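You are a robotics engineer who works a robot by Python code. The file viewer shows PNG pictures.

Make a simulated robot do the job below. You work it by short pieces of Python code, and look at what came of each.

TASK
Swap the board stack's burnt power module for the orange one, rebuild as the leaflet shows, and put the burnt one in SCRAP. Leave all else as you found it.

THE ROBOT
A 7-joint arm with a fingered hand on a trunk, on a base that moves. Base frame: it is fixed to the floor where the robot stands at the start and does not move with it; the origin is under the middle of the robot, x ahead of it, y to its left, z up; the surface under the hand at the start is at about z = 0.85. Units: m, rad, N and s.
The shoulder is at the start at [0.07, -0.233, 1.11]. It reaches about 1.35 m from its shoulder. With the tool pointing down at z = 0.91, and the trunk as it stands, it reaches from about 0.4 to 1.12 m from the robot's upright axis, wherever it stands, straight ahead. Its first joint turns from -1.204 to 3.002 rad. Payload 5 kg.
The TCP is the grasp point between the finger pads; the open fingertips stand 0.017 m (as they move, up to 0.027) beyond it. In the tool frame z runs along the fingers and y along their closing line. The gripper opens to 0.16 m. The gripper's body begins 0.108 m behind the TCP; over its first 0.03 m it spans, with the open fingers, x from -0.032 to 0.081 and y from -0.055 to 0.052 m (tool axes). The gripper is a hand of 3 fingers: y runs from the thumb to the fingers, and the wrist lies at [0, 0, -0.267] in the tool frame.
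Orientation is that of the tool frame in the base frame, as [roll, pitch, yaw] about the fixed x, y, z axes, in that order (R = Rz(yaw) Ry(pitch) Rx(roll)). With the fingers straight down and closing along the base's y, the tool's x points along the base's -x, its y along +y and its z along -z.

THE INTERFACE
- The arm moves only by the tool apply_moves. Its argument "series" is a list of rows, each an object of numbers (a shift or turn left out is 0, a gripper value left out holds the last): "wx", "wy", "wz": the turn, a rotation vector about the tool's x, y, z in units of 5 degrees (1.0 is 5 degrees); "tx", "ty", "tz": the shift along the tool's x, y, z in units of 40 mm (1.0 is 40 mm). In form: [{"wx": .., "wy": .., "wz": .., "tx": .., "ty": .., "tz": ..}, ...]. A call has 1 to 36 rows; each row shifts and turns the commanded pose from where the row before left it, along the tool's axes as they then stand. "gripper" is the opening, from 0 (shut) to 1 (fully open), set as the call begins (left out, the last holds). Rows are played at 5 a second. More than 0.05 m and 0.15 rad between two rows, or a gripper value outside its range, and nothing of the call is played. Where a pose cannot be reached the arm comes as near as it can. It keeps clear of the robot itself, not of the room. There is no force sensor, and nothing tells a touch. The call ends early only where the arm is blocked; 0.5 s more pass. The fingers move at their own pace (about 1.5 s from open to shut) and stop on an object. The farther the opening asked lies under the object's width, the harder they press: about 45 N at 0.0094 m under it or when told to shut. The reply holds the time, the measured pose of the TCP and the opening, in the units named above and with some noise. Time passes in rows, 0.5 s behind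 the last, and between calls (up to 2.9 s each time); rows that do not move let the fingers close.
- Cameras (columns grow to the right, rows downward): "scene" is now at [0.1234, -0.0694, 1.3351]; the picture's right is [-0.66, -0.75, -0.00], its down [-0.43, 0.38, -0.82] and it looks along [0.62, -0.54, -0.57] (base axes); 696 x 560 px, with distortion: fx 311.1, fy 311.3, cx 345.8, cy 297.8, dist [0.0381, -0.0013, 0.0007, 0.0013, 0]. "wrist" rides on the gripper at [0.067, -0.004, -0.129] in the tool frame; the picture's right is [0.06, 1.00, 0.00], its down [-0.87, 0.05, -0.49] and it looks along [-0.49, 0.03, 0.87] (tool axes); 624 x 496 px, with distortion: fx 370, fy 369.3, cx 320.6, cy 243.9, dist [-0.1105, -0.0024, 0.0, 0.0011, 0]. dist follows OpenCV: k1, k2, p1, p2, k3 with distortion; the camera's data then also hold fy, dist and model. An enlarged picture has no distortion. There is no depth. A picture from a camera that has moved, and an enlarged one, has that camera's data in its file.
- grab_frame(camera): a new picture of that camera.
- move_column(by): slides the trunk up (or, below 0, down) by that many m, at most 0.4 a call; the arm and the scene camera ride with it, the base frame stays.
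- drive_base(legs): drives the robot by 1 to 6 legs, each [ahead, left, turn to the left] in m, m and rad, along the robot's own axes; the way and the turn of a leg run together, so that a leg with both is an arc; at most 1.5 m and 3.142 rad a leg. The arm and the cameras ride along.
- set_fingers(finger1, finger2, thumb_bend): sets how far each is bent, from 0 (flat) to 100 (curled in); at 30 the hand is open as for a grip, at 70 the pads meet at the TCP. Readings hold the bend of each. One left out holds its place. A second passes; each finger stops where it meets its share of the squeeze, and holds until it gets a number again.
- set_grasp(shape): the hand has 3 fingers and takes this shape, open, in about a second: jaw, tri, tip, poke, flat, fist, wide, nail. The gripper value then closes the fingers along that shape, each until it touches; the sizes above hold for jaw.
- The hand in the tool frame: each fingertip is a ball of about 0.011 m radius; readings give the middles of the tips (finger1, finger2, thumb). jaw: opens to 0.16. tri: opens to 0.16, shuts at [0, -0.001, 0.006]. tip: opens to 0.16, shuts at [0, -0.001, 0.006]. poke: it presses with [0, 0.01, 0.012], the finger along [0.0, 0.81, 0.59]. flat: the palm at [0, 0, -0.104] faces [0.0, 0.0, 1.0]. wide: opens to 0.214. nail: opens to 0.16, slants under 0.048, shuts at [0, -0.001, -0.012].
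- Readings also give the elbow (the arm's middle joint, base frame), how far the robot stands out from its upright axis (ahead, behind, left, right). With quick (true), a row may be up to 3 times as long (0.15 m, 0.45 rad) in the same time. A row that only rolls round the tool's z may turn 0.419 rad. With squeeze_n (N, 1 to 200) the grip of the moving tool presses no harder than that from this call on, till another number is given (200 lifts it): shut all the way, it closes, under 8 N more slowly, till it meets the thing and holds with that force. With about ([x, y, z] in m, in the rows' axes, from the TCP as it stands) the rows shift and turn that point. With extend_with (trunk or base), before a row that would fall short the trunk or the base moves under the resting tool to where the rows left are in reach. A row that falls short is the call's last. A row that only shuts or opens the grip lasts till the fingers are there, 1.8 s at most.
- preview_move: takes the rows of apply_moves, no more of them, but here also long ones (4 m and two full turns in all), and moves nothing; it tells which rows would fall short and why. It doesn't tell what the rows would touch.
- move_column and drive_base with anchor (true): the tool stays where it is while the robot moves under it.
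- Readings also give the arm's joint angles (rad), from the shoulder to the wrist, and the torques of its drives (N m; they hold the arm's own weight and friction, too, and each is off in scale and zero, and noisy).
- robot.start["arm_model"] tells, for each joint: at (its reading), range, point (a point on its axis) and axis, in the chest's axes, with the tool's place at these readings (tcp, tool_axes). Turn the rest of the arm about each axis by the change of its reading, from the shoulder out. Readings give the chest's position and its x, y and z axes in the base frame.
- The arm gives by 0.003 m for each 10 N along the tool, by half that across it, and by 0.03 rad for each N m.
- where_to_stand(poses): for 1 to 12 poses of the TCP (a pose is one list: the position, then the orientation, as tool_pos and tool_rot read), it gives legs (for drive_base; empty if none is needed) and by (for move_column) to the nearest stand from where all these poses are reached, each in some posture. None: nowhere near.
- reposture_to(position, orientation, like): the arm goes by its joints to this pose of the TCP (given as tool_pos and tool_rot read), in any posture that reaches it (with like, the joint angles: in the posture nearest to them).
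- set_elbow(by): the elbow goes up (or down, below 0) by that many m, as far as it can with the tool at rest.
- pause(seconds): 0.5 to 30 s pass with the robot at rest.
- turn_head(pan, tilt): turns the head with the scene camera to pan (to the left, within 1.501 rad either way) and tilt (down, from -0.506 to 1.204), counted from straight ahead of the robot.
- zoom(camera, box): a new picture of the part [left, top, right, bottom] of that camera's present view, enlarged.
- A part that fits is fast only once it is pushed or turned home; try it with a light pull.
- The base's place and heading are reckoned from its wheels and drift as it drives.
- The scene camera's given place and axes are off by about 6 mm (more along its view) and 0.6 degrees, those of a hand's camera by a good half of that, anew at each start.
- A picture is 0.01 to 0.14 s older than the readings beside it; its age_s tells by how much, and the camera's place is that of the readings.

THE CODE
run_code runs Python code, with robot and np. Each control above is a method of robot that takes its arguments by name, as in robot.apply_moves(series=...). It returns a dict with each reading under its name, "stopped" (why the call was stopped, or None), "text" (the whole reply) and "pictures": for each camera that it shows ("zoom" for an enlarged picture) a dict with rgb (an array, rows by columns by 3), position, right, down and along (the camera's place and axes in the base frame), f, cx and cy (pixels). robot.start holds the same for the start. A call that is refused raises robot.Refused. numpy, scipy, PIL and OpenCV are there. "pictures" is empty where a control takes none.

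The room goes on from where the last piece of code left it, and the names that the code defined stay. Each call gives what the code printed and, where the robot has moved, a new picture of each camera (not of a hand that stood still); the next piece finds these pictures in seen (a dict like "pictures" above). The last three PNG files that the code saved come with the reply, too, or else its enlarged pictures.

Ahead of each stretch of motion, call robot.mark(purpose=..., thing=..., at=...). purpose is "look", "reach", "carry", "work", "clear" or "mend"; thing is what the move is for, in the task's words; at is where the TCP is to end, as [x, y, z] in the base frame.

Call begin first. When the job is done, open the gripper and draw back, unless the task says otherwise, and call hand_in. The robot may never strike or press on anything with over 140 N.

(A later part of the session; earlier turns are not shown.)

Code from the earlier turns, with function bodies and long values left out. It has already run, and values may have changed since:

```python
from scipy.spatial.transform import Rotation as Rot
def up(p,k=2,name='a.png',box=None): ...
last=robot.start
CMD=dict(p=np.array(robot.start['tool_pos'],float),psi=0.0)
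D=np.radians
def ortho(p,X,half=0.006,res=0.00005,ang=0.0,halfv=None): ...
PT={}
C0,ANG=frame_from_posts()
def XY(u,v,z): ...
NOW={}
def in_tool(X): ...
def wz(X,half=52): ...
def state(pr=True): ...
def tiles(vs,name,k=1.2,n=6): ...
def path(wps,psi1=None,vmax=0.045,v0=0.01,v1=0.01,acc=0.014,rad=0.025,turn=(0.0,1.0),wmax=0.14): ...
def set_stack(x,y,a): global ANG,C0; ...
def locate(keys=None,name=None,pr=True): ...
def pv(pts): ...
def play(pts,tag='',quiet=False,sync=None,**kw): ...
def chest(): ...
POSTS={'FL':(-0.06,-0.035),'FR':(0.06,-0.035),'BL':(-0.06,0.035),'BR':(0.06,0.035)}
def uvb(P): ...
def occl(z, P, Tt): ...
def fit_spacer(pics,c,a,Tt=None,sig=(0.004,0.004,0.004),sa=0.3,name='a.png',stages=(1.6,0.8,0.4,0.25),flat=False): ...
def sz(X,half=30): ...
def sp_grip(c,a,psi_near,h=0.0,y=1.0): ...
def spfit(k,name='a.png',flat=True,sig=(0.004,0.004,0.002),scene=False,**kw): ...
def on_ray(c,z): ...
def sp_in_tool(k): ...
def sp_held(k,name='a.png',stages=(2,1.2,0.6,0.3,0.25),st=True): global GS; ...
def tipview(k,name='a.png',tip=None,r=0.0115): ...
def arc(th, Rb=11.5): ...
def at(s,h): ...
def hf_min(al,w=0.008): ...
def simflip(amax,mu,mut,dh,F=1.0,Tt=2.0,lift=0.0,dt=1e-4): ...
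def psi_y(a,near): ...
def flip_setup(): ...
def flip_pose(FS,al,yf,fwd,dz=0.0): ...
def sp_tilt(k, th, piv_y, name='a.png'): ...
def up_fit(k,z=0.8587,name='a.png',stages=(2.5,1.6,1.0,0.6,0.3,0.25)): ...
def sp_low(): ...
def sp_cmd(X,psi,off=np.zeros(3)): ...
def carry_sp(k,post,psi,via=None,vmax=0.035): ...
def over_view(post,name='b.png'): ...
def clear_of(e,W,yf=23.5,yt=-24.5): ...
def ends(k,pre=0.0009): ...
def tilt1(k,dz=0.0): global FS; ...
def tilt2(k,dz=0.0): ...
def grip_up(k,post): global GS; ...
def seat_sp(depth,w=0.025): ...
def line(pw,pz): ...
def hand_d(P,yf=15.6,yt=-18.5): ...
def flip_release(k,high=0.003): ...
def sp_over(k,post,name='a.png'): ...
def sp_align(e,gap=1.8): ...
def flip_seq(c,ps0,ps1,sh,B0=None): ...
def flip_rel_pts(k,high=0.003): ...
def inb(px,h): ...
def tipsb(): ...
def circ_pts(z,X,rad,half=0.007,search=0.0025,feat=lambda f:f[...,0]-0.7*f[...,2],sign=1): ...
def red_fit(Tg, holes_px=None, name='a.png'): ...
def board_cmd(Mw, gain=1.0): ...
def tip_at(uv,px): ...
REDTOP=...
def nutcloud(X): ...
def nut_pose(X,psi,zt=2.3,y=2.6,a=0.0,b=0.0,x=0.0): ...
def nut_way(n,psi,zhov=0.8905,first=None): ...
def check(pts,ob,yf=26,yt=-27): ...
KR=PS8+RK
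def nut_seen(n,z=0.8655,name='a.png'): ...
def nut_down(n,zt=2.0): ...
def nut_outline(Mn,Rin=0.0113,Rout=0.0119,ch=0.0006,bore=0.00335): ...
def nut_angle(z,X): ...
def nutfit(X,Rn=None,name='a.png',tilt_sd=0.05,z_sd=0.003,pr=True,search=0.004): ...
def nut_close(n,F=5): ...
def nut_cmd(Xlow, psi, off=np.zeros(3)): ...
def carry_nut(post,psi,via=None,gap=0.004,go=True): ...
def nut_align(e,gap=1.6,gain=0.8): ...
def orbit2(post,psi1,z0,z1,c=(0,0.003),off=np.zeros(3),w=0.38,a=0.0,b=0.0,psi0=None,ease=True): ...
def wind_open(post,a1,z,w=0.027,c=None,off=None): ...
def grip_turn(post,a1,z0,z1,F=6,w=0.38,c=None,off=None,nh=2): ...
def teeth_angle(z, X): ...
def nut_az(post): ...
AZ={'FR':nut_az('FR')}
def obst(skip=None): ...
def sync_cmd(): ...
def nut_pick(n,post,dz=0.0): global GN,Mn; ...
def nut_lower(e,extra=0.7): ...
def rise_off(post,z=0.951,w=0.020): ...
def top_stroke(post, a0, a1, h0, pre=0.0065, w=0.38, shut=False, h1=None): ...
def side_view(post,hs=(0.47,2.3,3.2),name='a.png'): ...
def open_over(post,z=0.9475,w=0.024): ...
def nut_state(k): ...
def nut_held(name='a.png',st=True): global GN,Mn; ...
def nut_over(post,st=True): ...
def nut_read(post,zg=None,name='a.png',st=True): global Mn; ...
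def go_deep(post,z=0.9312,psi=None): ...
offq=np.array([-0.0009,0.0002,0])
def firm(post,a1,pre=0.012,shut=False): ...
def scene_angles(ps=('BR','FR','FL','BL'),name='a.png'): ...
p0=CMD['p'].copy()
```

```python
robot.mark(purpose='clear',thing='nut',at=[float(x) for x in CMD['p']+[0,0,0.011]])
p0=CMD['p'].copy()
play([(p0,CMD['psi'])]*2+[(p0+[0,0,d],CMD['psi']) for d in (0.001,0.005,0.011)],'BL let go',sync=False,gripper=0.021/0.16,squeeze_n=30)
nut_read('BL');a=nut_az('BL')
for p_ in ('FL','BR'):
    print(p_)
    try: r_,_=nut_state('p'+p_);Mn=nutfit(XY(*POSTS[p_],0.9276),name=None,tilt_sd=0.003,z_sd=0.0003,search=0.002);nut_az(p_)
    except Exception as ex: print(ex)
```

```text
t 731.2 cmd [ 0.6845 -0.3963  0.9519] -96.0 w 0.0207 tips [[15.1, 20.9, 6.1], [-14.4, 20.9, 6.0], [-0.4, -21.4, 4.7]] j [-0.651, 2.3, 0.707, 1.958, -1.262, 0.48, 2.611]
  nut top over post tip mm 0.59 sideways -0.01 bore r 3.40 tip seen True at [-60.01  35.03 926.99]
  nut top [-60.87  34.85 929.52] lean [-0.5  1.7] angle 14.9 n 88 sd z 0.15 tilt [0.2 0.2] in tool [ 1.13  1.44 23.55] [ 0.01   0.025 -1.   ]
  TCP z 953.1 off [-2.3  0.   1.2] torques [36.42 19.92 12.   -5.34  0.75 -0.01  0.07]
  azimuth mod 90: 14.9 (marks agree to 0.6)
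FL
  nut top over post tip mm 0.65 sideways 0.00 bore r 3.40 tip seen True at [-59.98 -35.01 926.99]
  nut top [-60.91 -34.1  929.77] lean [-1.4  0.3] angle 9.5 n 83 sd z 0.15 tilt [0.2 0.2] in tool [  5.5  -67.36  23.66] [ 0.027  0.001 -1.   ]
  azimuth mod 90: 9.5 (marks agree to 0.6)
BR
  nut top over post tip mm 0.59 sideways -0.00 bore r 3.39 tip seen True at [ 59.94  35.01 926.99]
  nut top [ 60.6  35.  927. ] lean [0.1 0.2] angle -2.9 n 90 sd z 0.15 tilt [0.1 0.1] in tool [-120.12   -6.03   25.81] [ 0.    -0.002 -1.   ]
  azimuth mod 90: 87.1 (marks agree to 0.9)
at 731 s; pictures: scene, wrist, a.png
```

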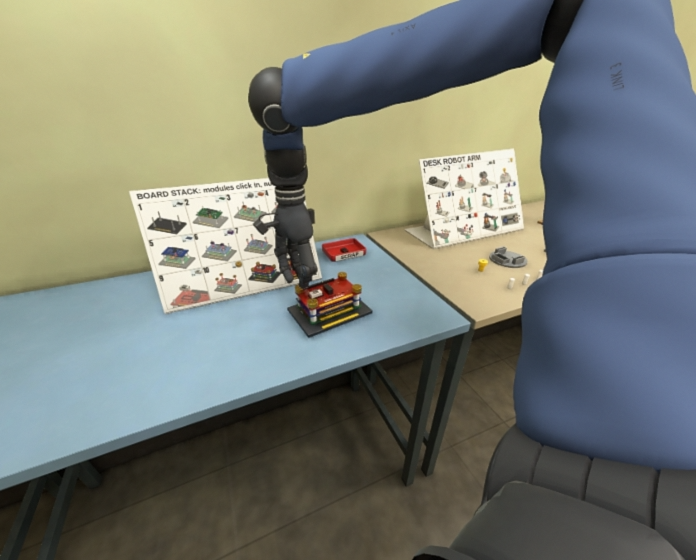

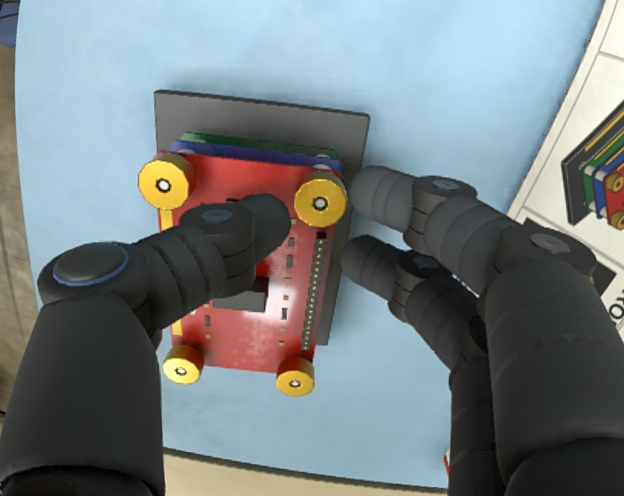

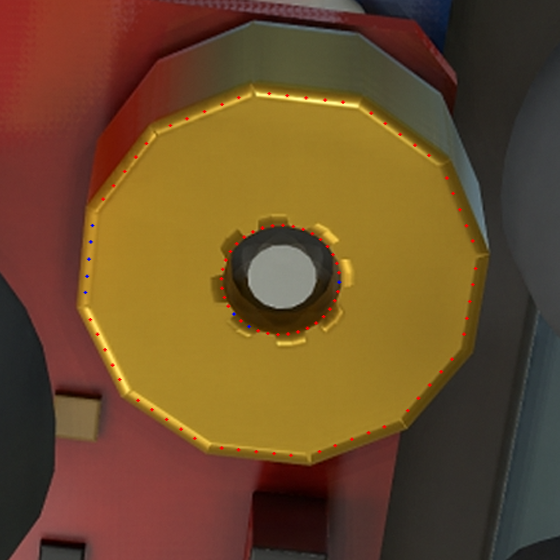

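```python
AZ['BL']=14.9
state();T0_=NOW['T'].copy();locate(KR);Dm=T0_@np.linalg.inv(NOW['T']);c_=(Dm@np.append(C0,1))[:3];da=Rot.from_matrix(Dm[:3,:3]).as_rotvec()[2];print((c_-C0)*1000,da*1000)
PB=XY(*POSTS['BL'],0.927)+[0.0013,-0.0004,0];A2_=ANG-0.009
e1=np.array([np.cos(A2_),np.sin(A2_),0]);e2=np.array([-np.sin(A2_),np.cos(A2_),0]);c_=PB+e1*0.06-e2*0.035
set_stack(c_[0],c_[1],A2_);eu,ev,Rs=e1,e2,Rot.from_euler('z',ANG).as_matrix()
state();locate(KR)
sync_cmd();offq=np.zeros(3)
tgt=orbit2('FL',D(-8),0.951,0.951,c=(0,0.002),off=offq,psi0=D(-8))[0][0]
robot.mark(purpose='reach',thing='nut',at=[float(x) for x in np.append(tgt[:2],0.941)])
p0=CMD['p'].copy()
pts=path([np.append((p0*0.8+tgt*0.2)[:2],0.956),np.append((p0*0.2+tgt*0.8)[:2],0.956),tgt],D(-8),vmax=0.03,v0=0.004,v1=0.003,acc=0.008,rad=0.01,wmax=0.138)
check(pts,np.vstack([REDTOP]+[nutcloud(XY(*POSTS[k],0.9276)) for k in POSTS]),21,-22)
play(pts,'to FL again',sync=False)
nut_read('FL');a=nut_az('FL');print(in_tool(PT['pFL']))
```

```text
TCP [ 0.6837 -0.397   0.9525] off [-0.8 -0.6  0.6  3.2  4.4  0.2]
  feats pFR pFL pBR pBL r1 r4 q0 q1 q3 q4 q6 q7 (0 dropped) max 0.16 shift [-1.5469  0.6767  0.5951 -0.247   0.298  10.3097] {'r': [-0.5, -0.2, 0.9], 'b': [-0.1, 0.8, -0.3], 'g': [0.1, -0.2, 2.7]}
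  TCP [ 0.6822 -0.3963  0.9531] off [-2.3  0.   1.2  3.   4.7 10.5]
[ 1.0043 -0.2292 -0.621 ] -10.309678292637399
  TCP [ 0.6837 -0.397   0.9525] off [-0.8 -0.6  0.6  3.2  4.4  0.2]
  feats pFR pFL pBR pBL r1 r4 q0 q1 q3 q4 q6 q7 (0 dropped) max 0.15 shift [-0.2408  0.26    0.5629 -0.3569  0.5217  1.4446] {'r': [-0.5, -0.1, 1.0], 'b': [-0.1, 0.8, -0.3], 'g': [0.1, -0.2, 2.7]}
  TCP [ 0.6835 -0.3967  0.9531] off [-1.  -0.4  1.2  2.9  4.9  1.7]
  sync [-0.4  0.2  0.4] [ 0.    0.   -0.01]
12 rows; clearance [9.1, 8.6, 9.3, 9.8, 9.6, 9.5, 9.5, 12.5, 14.7, 12.8, 11.0, 10.6] every row is in reach
t 734.1 cmd [ 0.6156 -0.3869  0.951 ] -8.0 w 0.0207 tips [[15.1, 20.9, 6.1], [-14.4, 20.9, 6.0], [-0.4, -21.4, 4.7]] j [-0.518, 2.272, 0.611, 2.135, -1.201, 0.469, 1.18]
  nut top over post tip mm 0.58 sideways 0.01 bore r 3.36 tip seen True at [-59.98 -34.96 926.99]
  nut top [-59.99 -34.96 927.55] lean [0.9 0.6] angle 9.4 n 82 sd z 0.20 tilt [0.2 0.3] in tool [ 0.71  2.55 23.29] [-0.014 -0.015 -1.   ]
  TCP z 950.8 off [ 0.6 -0.7 -0.2] torques [29.59 21.39 13.63 -5.25  0.19 -0.12  0.03]
  azimuth mod 90: 9.4 (marks agree to 0.5)
[ 0.7487  2.5612 23.8479]
at 734 s; pictures: scene, wrist, a.png
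```

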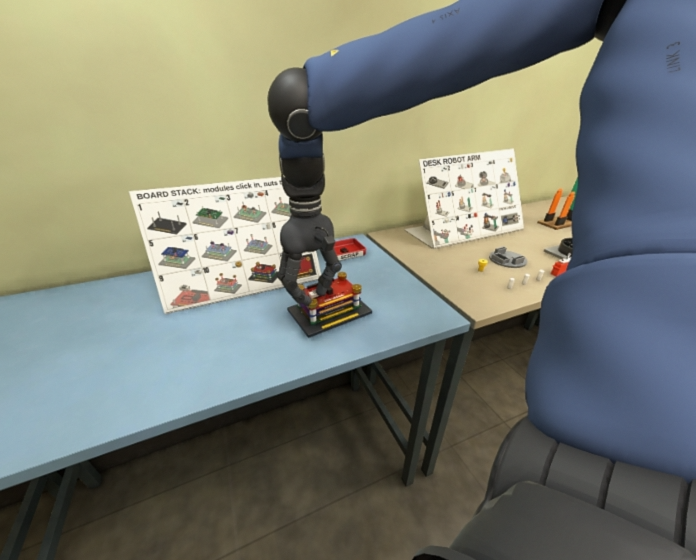

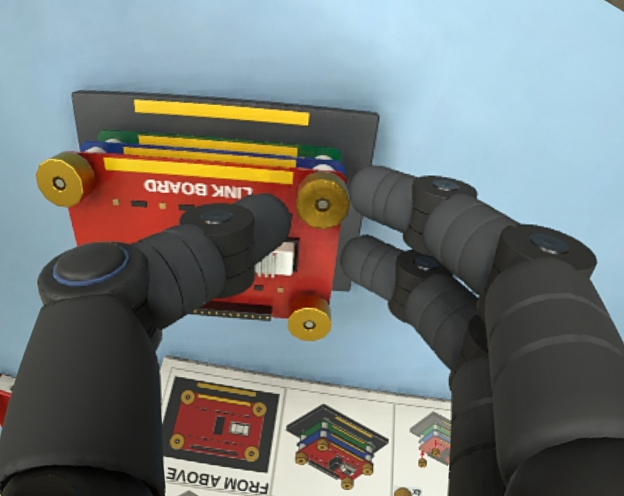

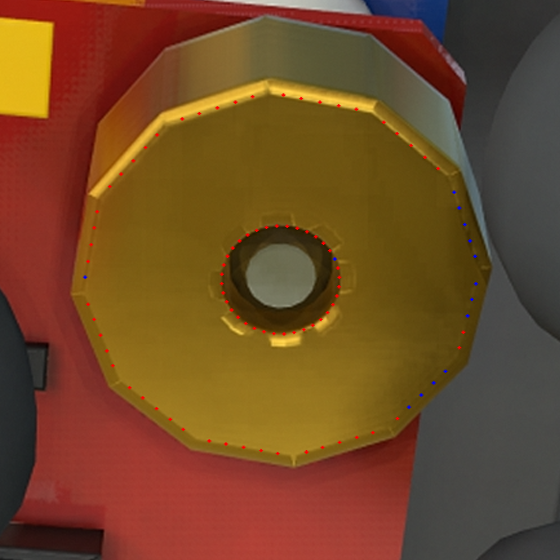

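```python
robot.mark(purpose='work',thing='nut',at=[float(x) for x in XY(*POSTS['FL'],0.9415)])
offq=np.array([0.0003,-0.0003,0]);c=(0,0.002);a0=CMD['psi']
play([orbit2('FL',a0,z,z,c=c,off=offq)[0] for z in (0.947,0.9425,0.941)],'FL rim',sync=False,quiet=True)
pts=[orbit2('FL',a0,z,z,c=c,off=offq)[0] for z in (0.9405,0.9395,0.938,0.936)]+orbit2('FL',D(-93),0.935,0.935,c=c,off=offq,w=0.2)
play(pts,'FL firm',sync=False,gripper=0.0,squeeze_n=30)
state();locate(KR);print(last['joint torques'])
up(wz(PT['pFL'],80),1.4,'a.png');up(sz(XY(0,0,0.9),58),1.4,'b.png')
```

```text
t 738.8 cmd [ 0.6136 -0.3845  0.935 ] -93.0 w 0.0034 tips [[14.6, 9.7, 5.9], [-14.3, 11.0, 6.2], [0.1, -8.4, 1.9]] j [-0.576, 2.241, 0.682, 2.138, -1.251, 0.443, 2.66]
  TCP [ 0.6145 -0.3836  0.9399] off [ 0.9  0.9  4.9 -1.1  0.1  8.4]
  feats pFR pBR s1 s2 s3 s4 r1 r4 q0 q1 q3 q4 (0 dropped) max 0.15 shift [-0.3989 -0.1173  0.7296 -0.4087  0.1684  2.3914] {'r': [-0.6, 0.1, 0.8], 'b': [-0.1, 0.8, -0.3], 'g': [0.1, -0.2, 2.7]}
  TCP [ 0.6141 -0.3838  0.9406] off [ 0.5  0.8  5.6 -1.5  0.3 10.8]
[21.61, 18.47, 7.18, -1.09, -0.27, 0.13, 0.33]
at 739 s; pictures: scene, wrist, a.png, b.png
```

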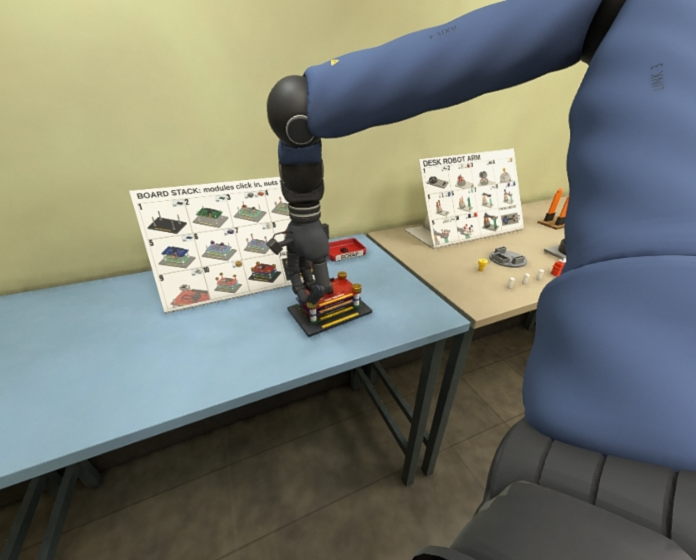

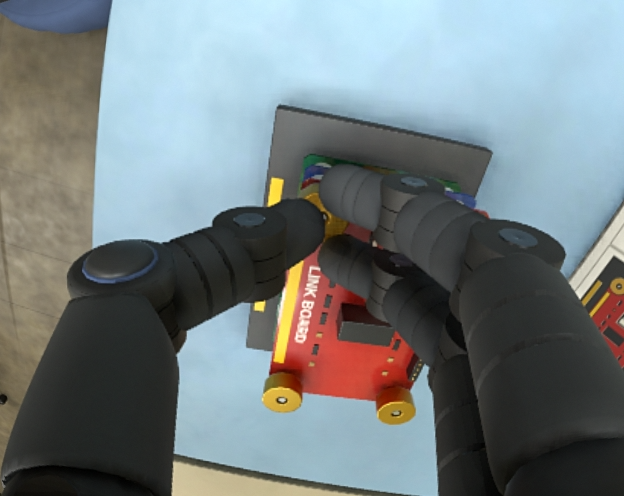

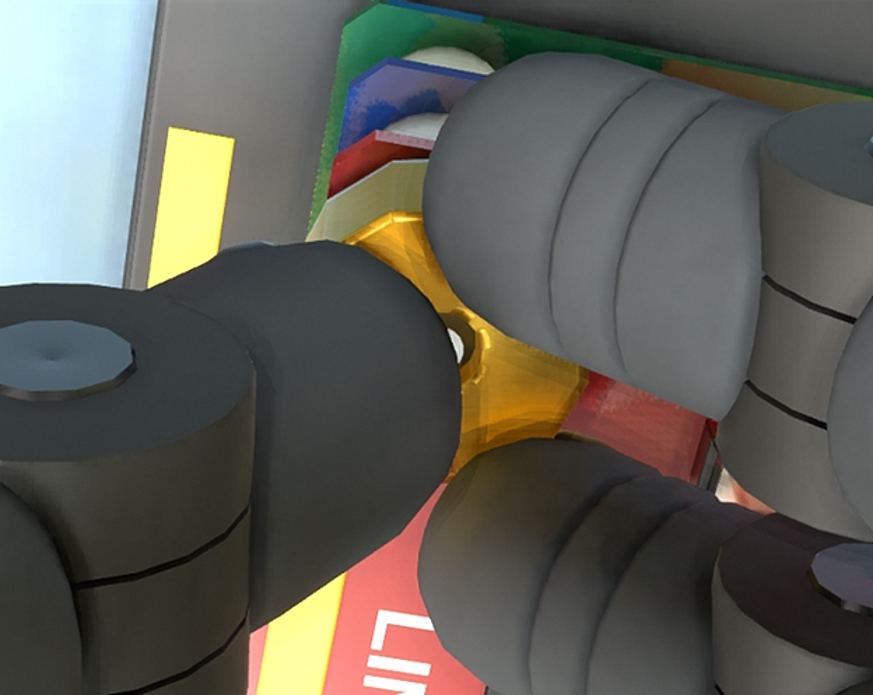

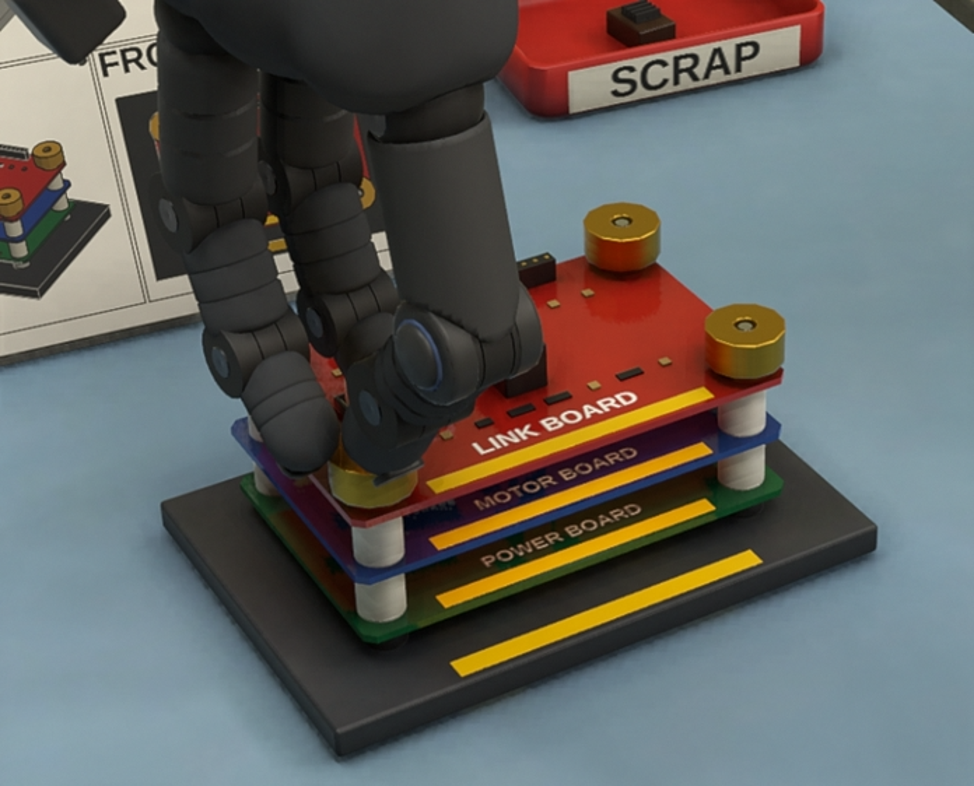

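```python
robot.mark(purpose='clear',thing='nut',at=[float(x) for x in np.append(CMD['p'][:2],0.953)])
sync_cmd();p0=CMD['p'].copy();Z=lambda z:(np.append(p0[:2],z),CMD['psi'])
play([Z(0.938),Z(0.9395),Z(0.940),Z(0.942),Z(0.947),Z(0.953)],'FL let go',sync=False,gripper=0.021/0.16,squeeze_n=30)
nut_read('FL');a=nut_az('FL')
for p_ in ('FR','BL','BR'):
    print(p_)
    try: r_,_=nut_state('p'+p_);Mn=nutfit(XY(*POSTS[p_],0.9276),name=None,tilt_sd=0.003,z_sd=0.0003,search=0.002);nut_az(p_)
    except Exception as ex: print(ex)
```

```text
sync [-0.3  0.2  0.3] [ 0.02  0.01 -0.  ]
t 740.5 cmd [ 0.6133 -0.3843  0.953 ] -93.0 w 0.0208 tips [[15.2, 20.9, 6.7], [-15.2, 20.4, 5.3], [0.8, -23.3, 4.8]] j [-0.525, 2.269, 0.63, 2.138, -1.216, 0.475, 2.669]
  nut top over post tip mm 0.59 sideways -0.01 bore r 3.39 tip seen True at [-60.   -34.96 926.99]
  nut top [-60.11 -35.02 927.88] lean [-1.1  1.3] angle -1.7 n 81 sd z 0.17 tilt [0.3 0.2] in tool [-0.48  2.93 25.04] [ 0.015  0.024 -1.   ]
  TCP z 952.9 off [-0.3  0.1 -0.1] torques [30.25 22.41 11.82 -6.31  0.07  0.    0.03]
  azimuth mod 90: 28.3 (marks agree to 0.5)
FR
  nut top over post tip mm 0.60 sideways 0.00 bore r 3.38 tip seen True at [ 59.94 -34.97 926.99]
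  nut top [ 60.58 -34.93 927.11] lean [0.1 0.2] angle 12.6 n 82 sd z 0.16 tilt [0.1 0.1] in tool [-120.35  -11.17   25.95] [-0.003  0.002 -1.   ]
  azimuth mod 90: 42.6 (marks agree to 1.2)
BL
  nut top over post tip mm 4.57 sideways -3.62 bore r 3.39 tip seen False at [-60.    35.   926.99]
Singular matrix
BR
  nut top over post tip mm 0.58 sideways 0.02 bore r 3.36 tip seen True at [ 59.95  35.03 926.99]
  nut top [ 59.91  34.98 927.65] lean [-0.4  0.1] angle -2.5 n 57 sd z 0.23 tilt [0.2 0.1] in tool [-127.9    58.34   25.36] [ 0.006  0.001 -1.   ]
  azimuth mod 90: 87.5 (marks agree to 0.1)
at 740 s; pictures: scene, wrist, a.png
```

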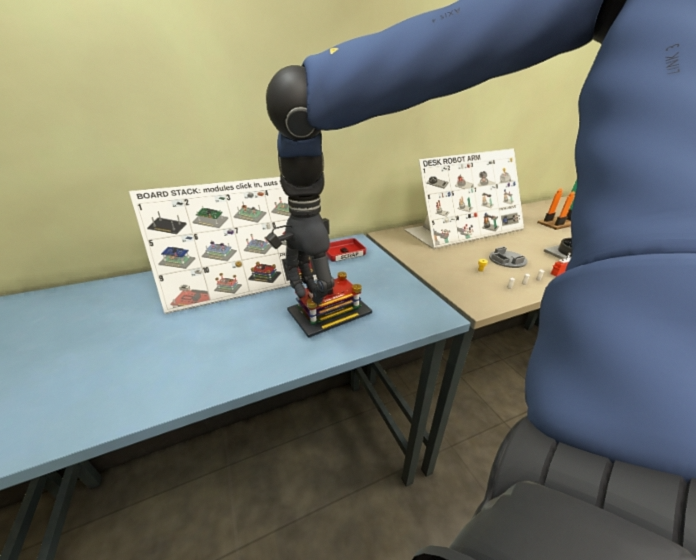

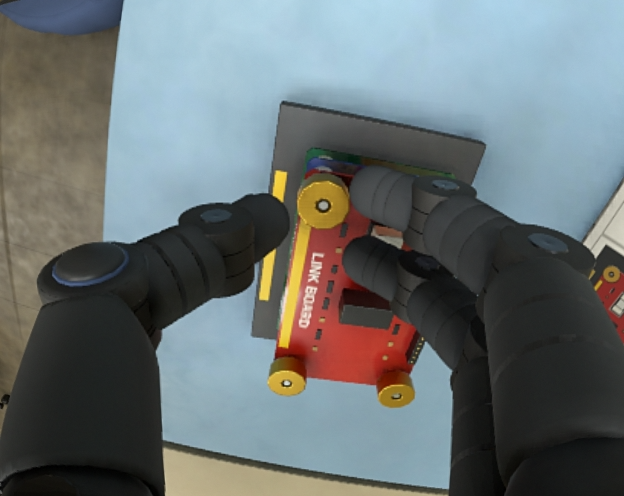

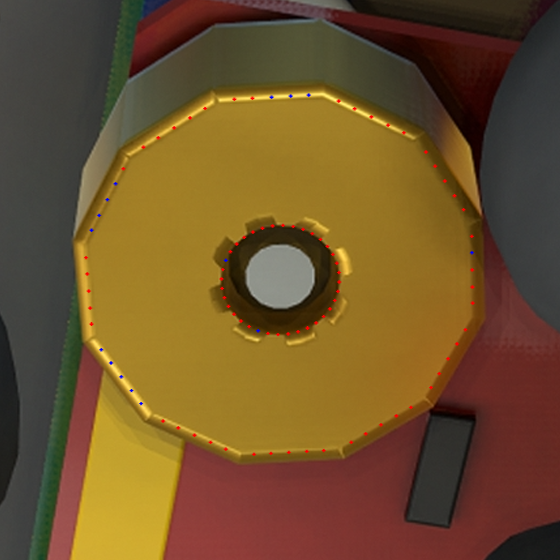

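```python
print(robot.start['tool_pos'],robot.start['tool_rot'])
p0=CMD['p'].copy();end=np.array([0.53,-0.33,1.10])
robot.mark(purpose='clear',thing='board stack',at=[float(x) for x in end])
pts=path([p0+[0,0,0.09],end],D(-60),vmax=0.04,v0=0.012,v1=0.005,acc=0.012,rad=0.04,turn=(0.2,1.0),wmax=0.13)
print(len(pts),pv(pts),[(e[0][2]*1000).round(0) for e in pts])
play(pts,'draw back',sync=False,gripper=1.0,squeeze_n=30)
print(last['grip_width'])
up(sz(XY(0,0,0.9),58),1.8,'b.png')
a_=robot.start['pictures']['scene']['rgb'];b_=robot.grab_frame(camera='scene')['pictures']['scene']['rgb']
tiles([a_,b_],'a.png',1.3,2)
```

```text
[0.5585, -0.7819, 1.0737] [-3.141, -0.002, -3.141]
8 every row is in reach [np.float64(969.0), np.float64(995.0), np.float64(1027.0), np.float64(1054.0), np.float64(1071.0), np.float64(1086.0), np.float64(1095.0), np.float64(1100.0)]
t 742.4 cmd [ 0.53 -0.33  1.1 ] -60.0 w 0.1586 tips [[15.3, 90.9, 5.9], [-14.6, 90.8, 5.6], [-0.6, -91.5, 4.9]] j [-0.218, 2.36, 0.649, 2.225, -1.248, 0.766, 2.183]
0.1586
at 742 s; pictures: scene, wrist, b.png, a.png
```

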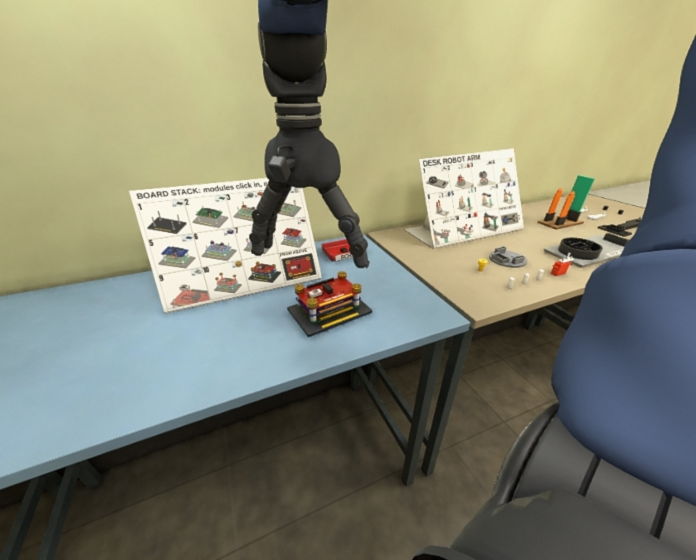

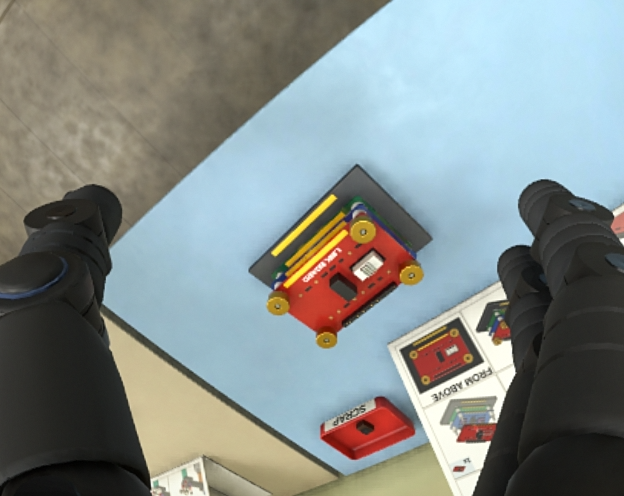

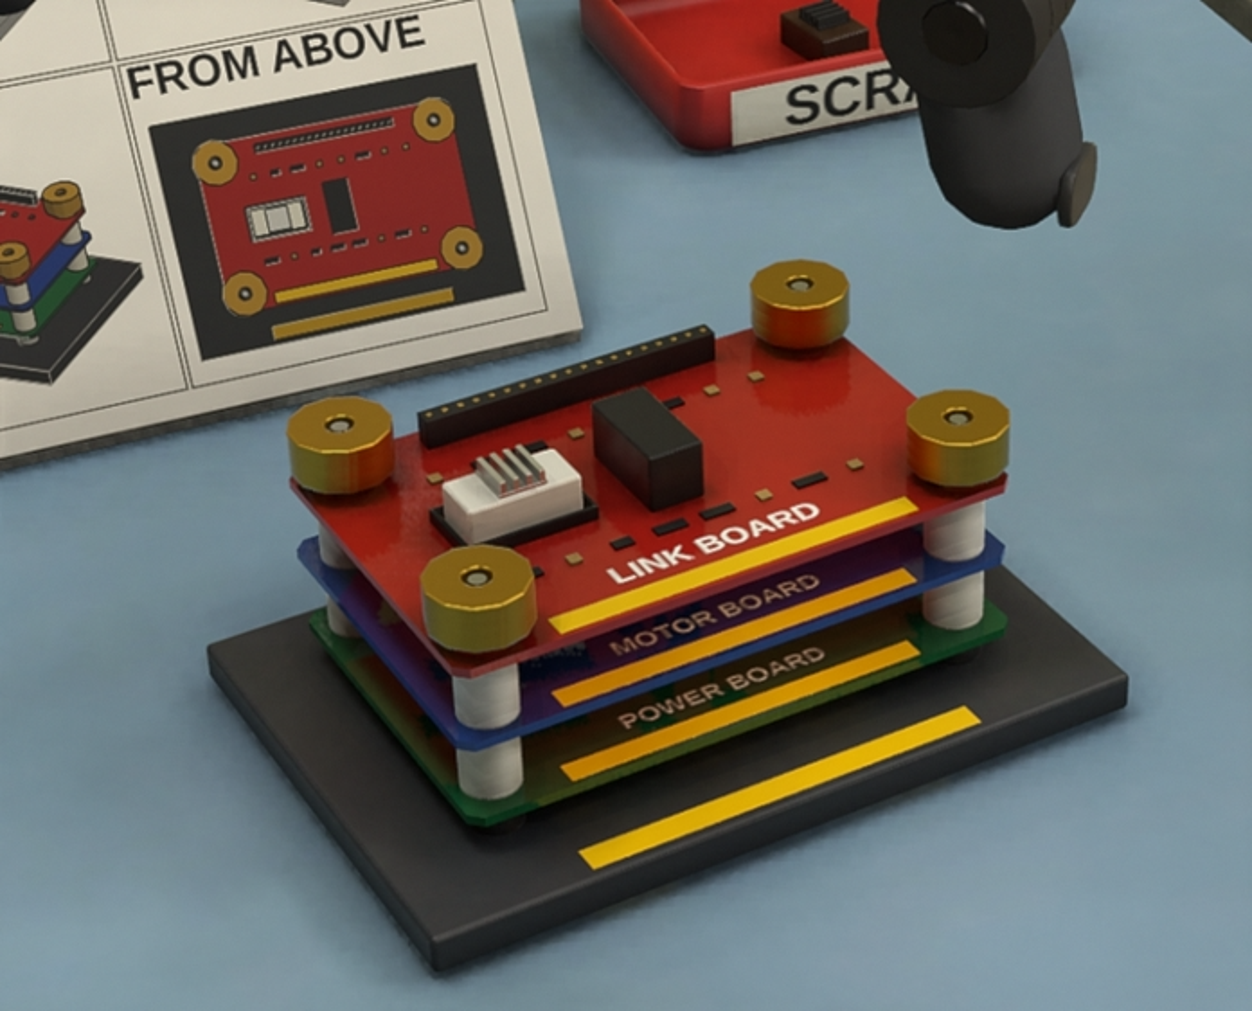

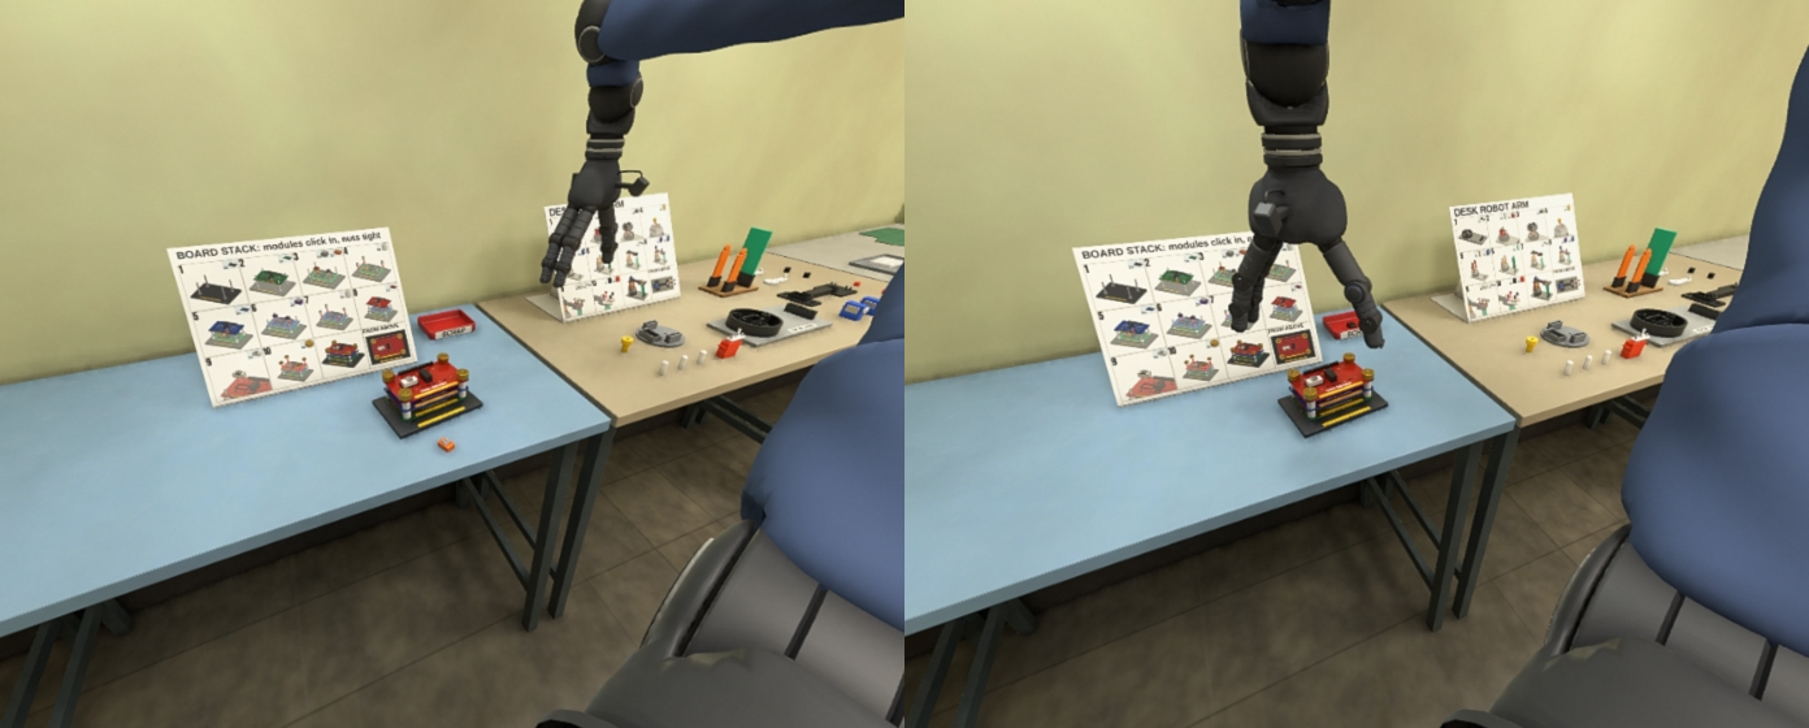

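Request:
hand_in()

```text
Handed in.
```

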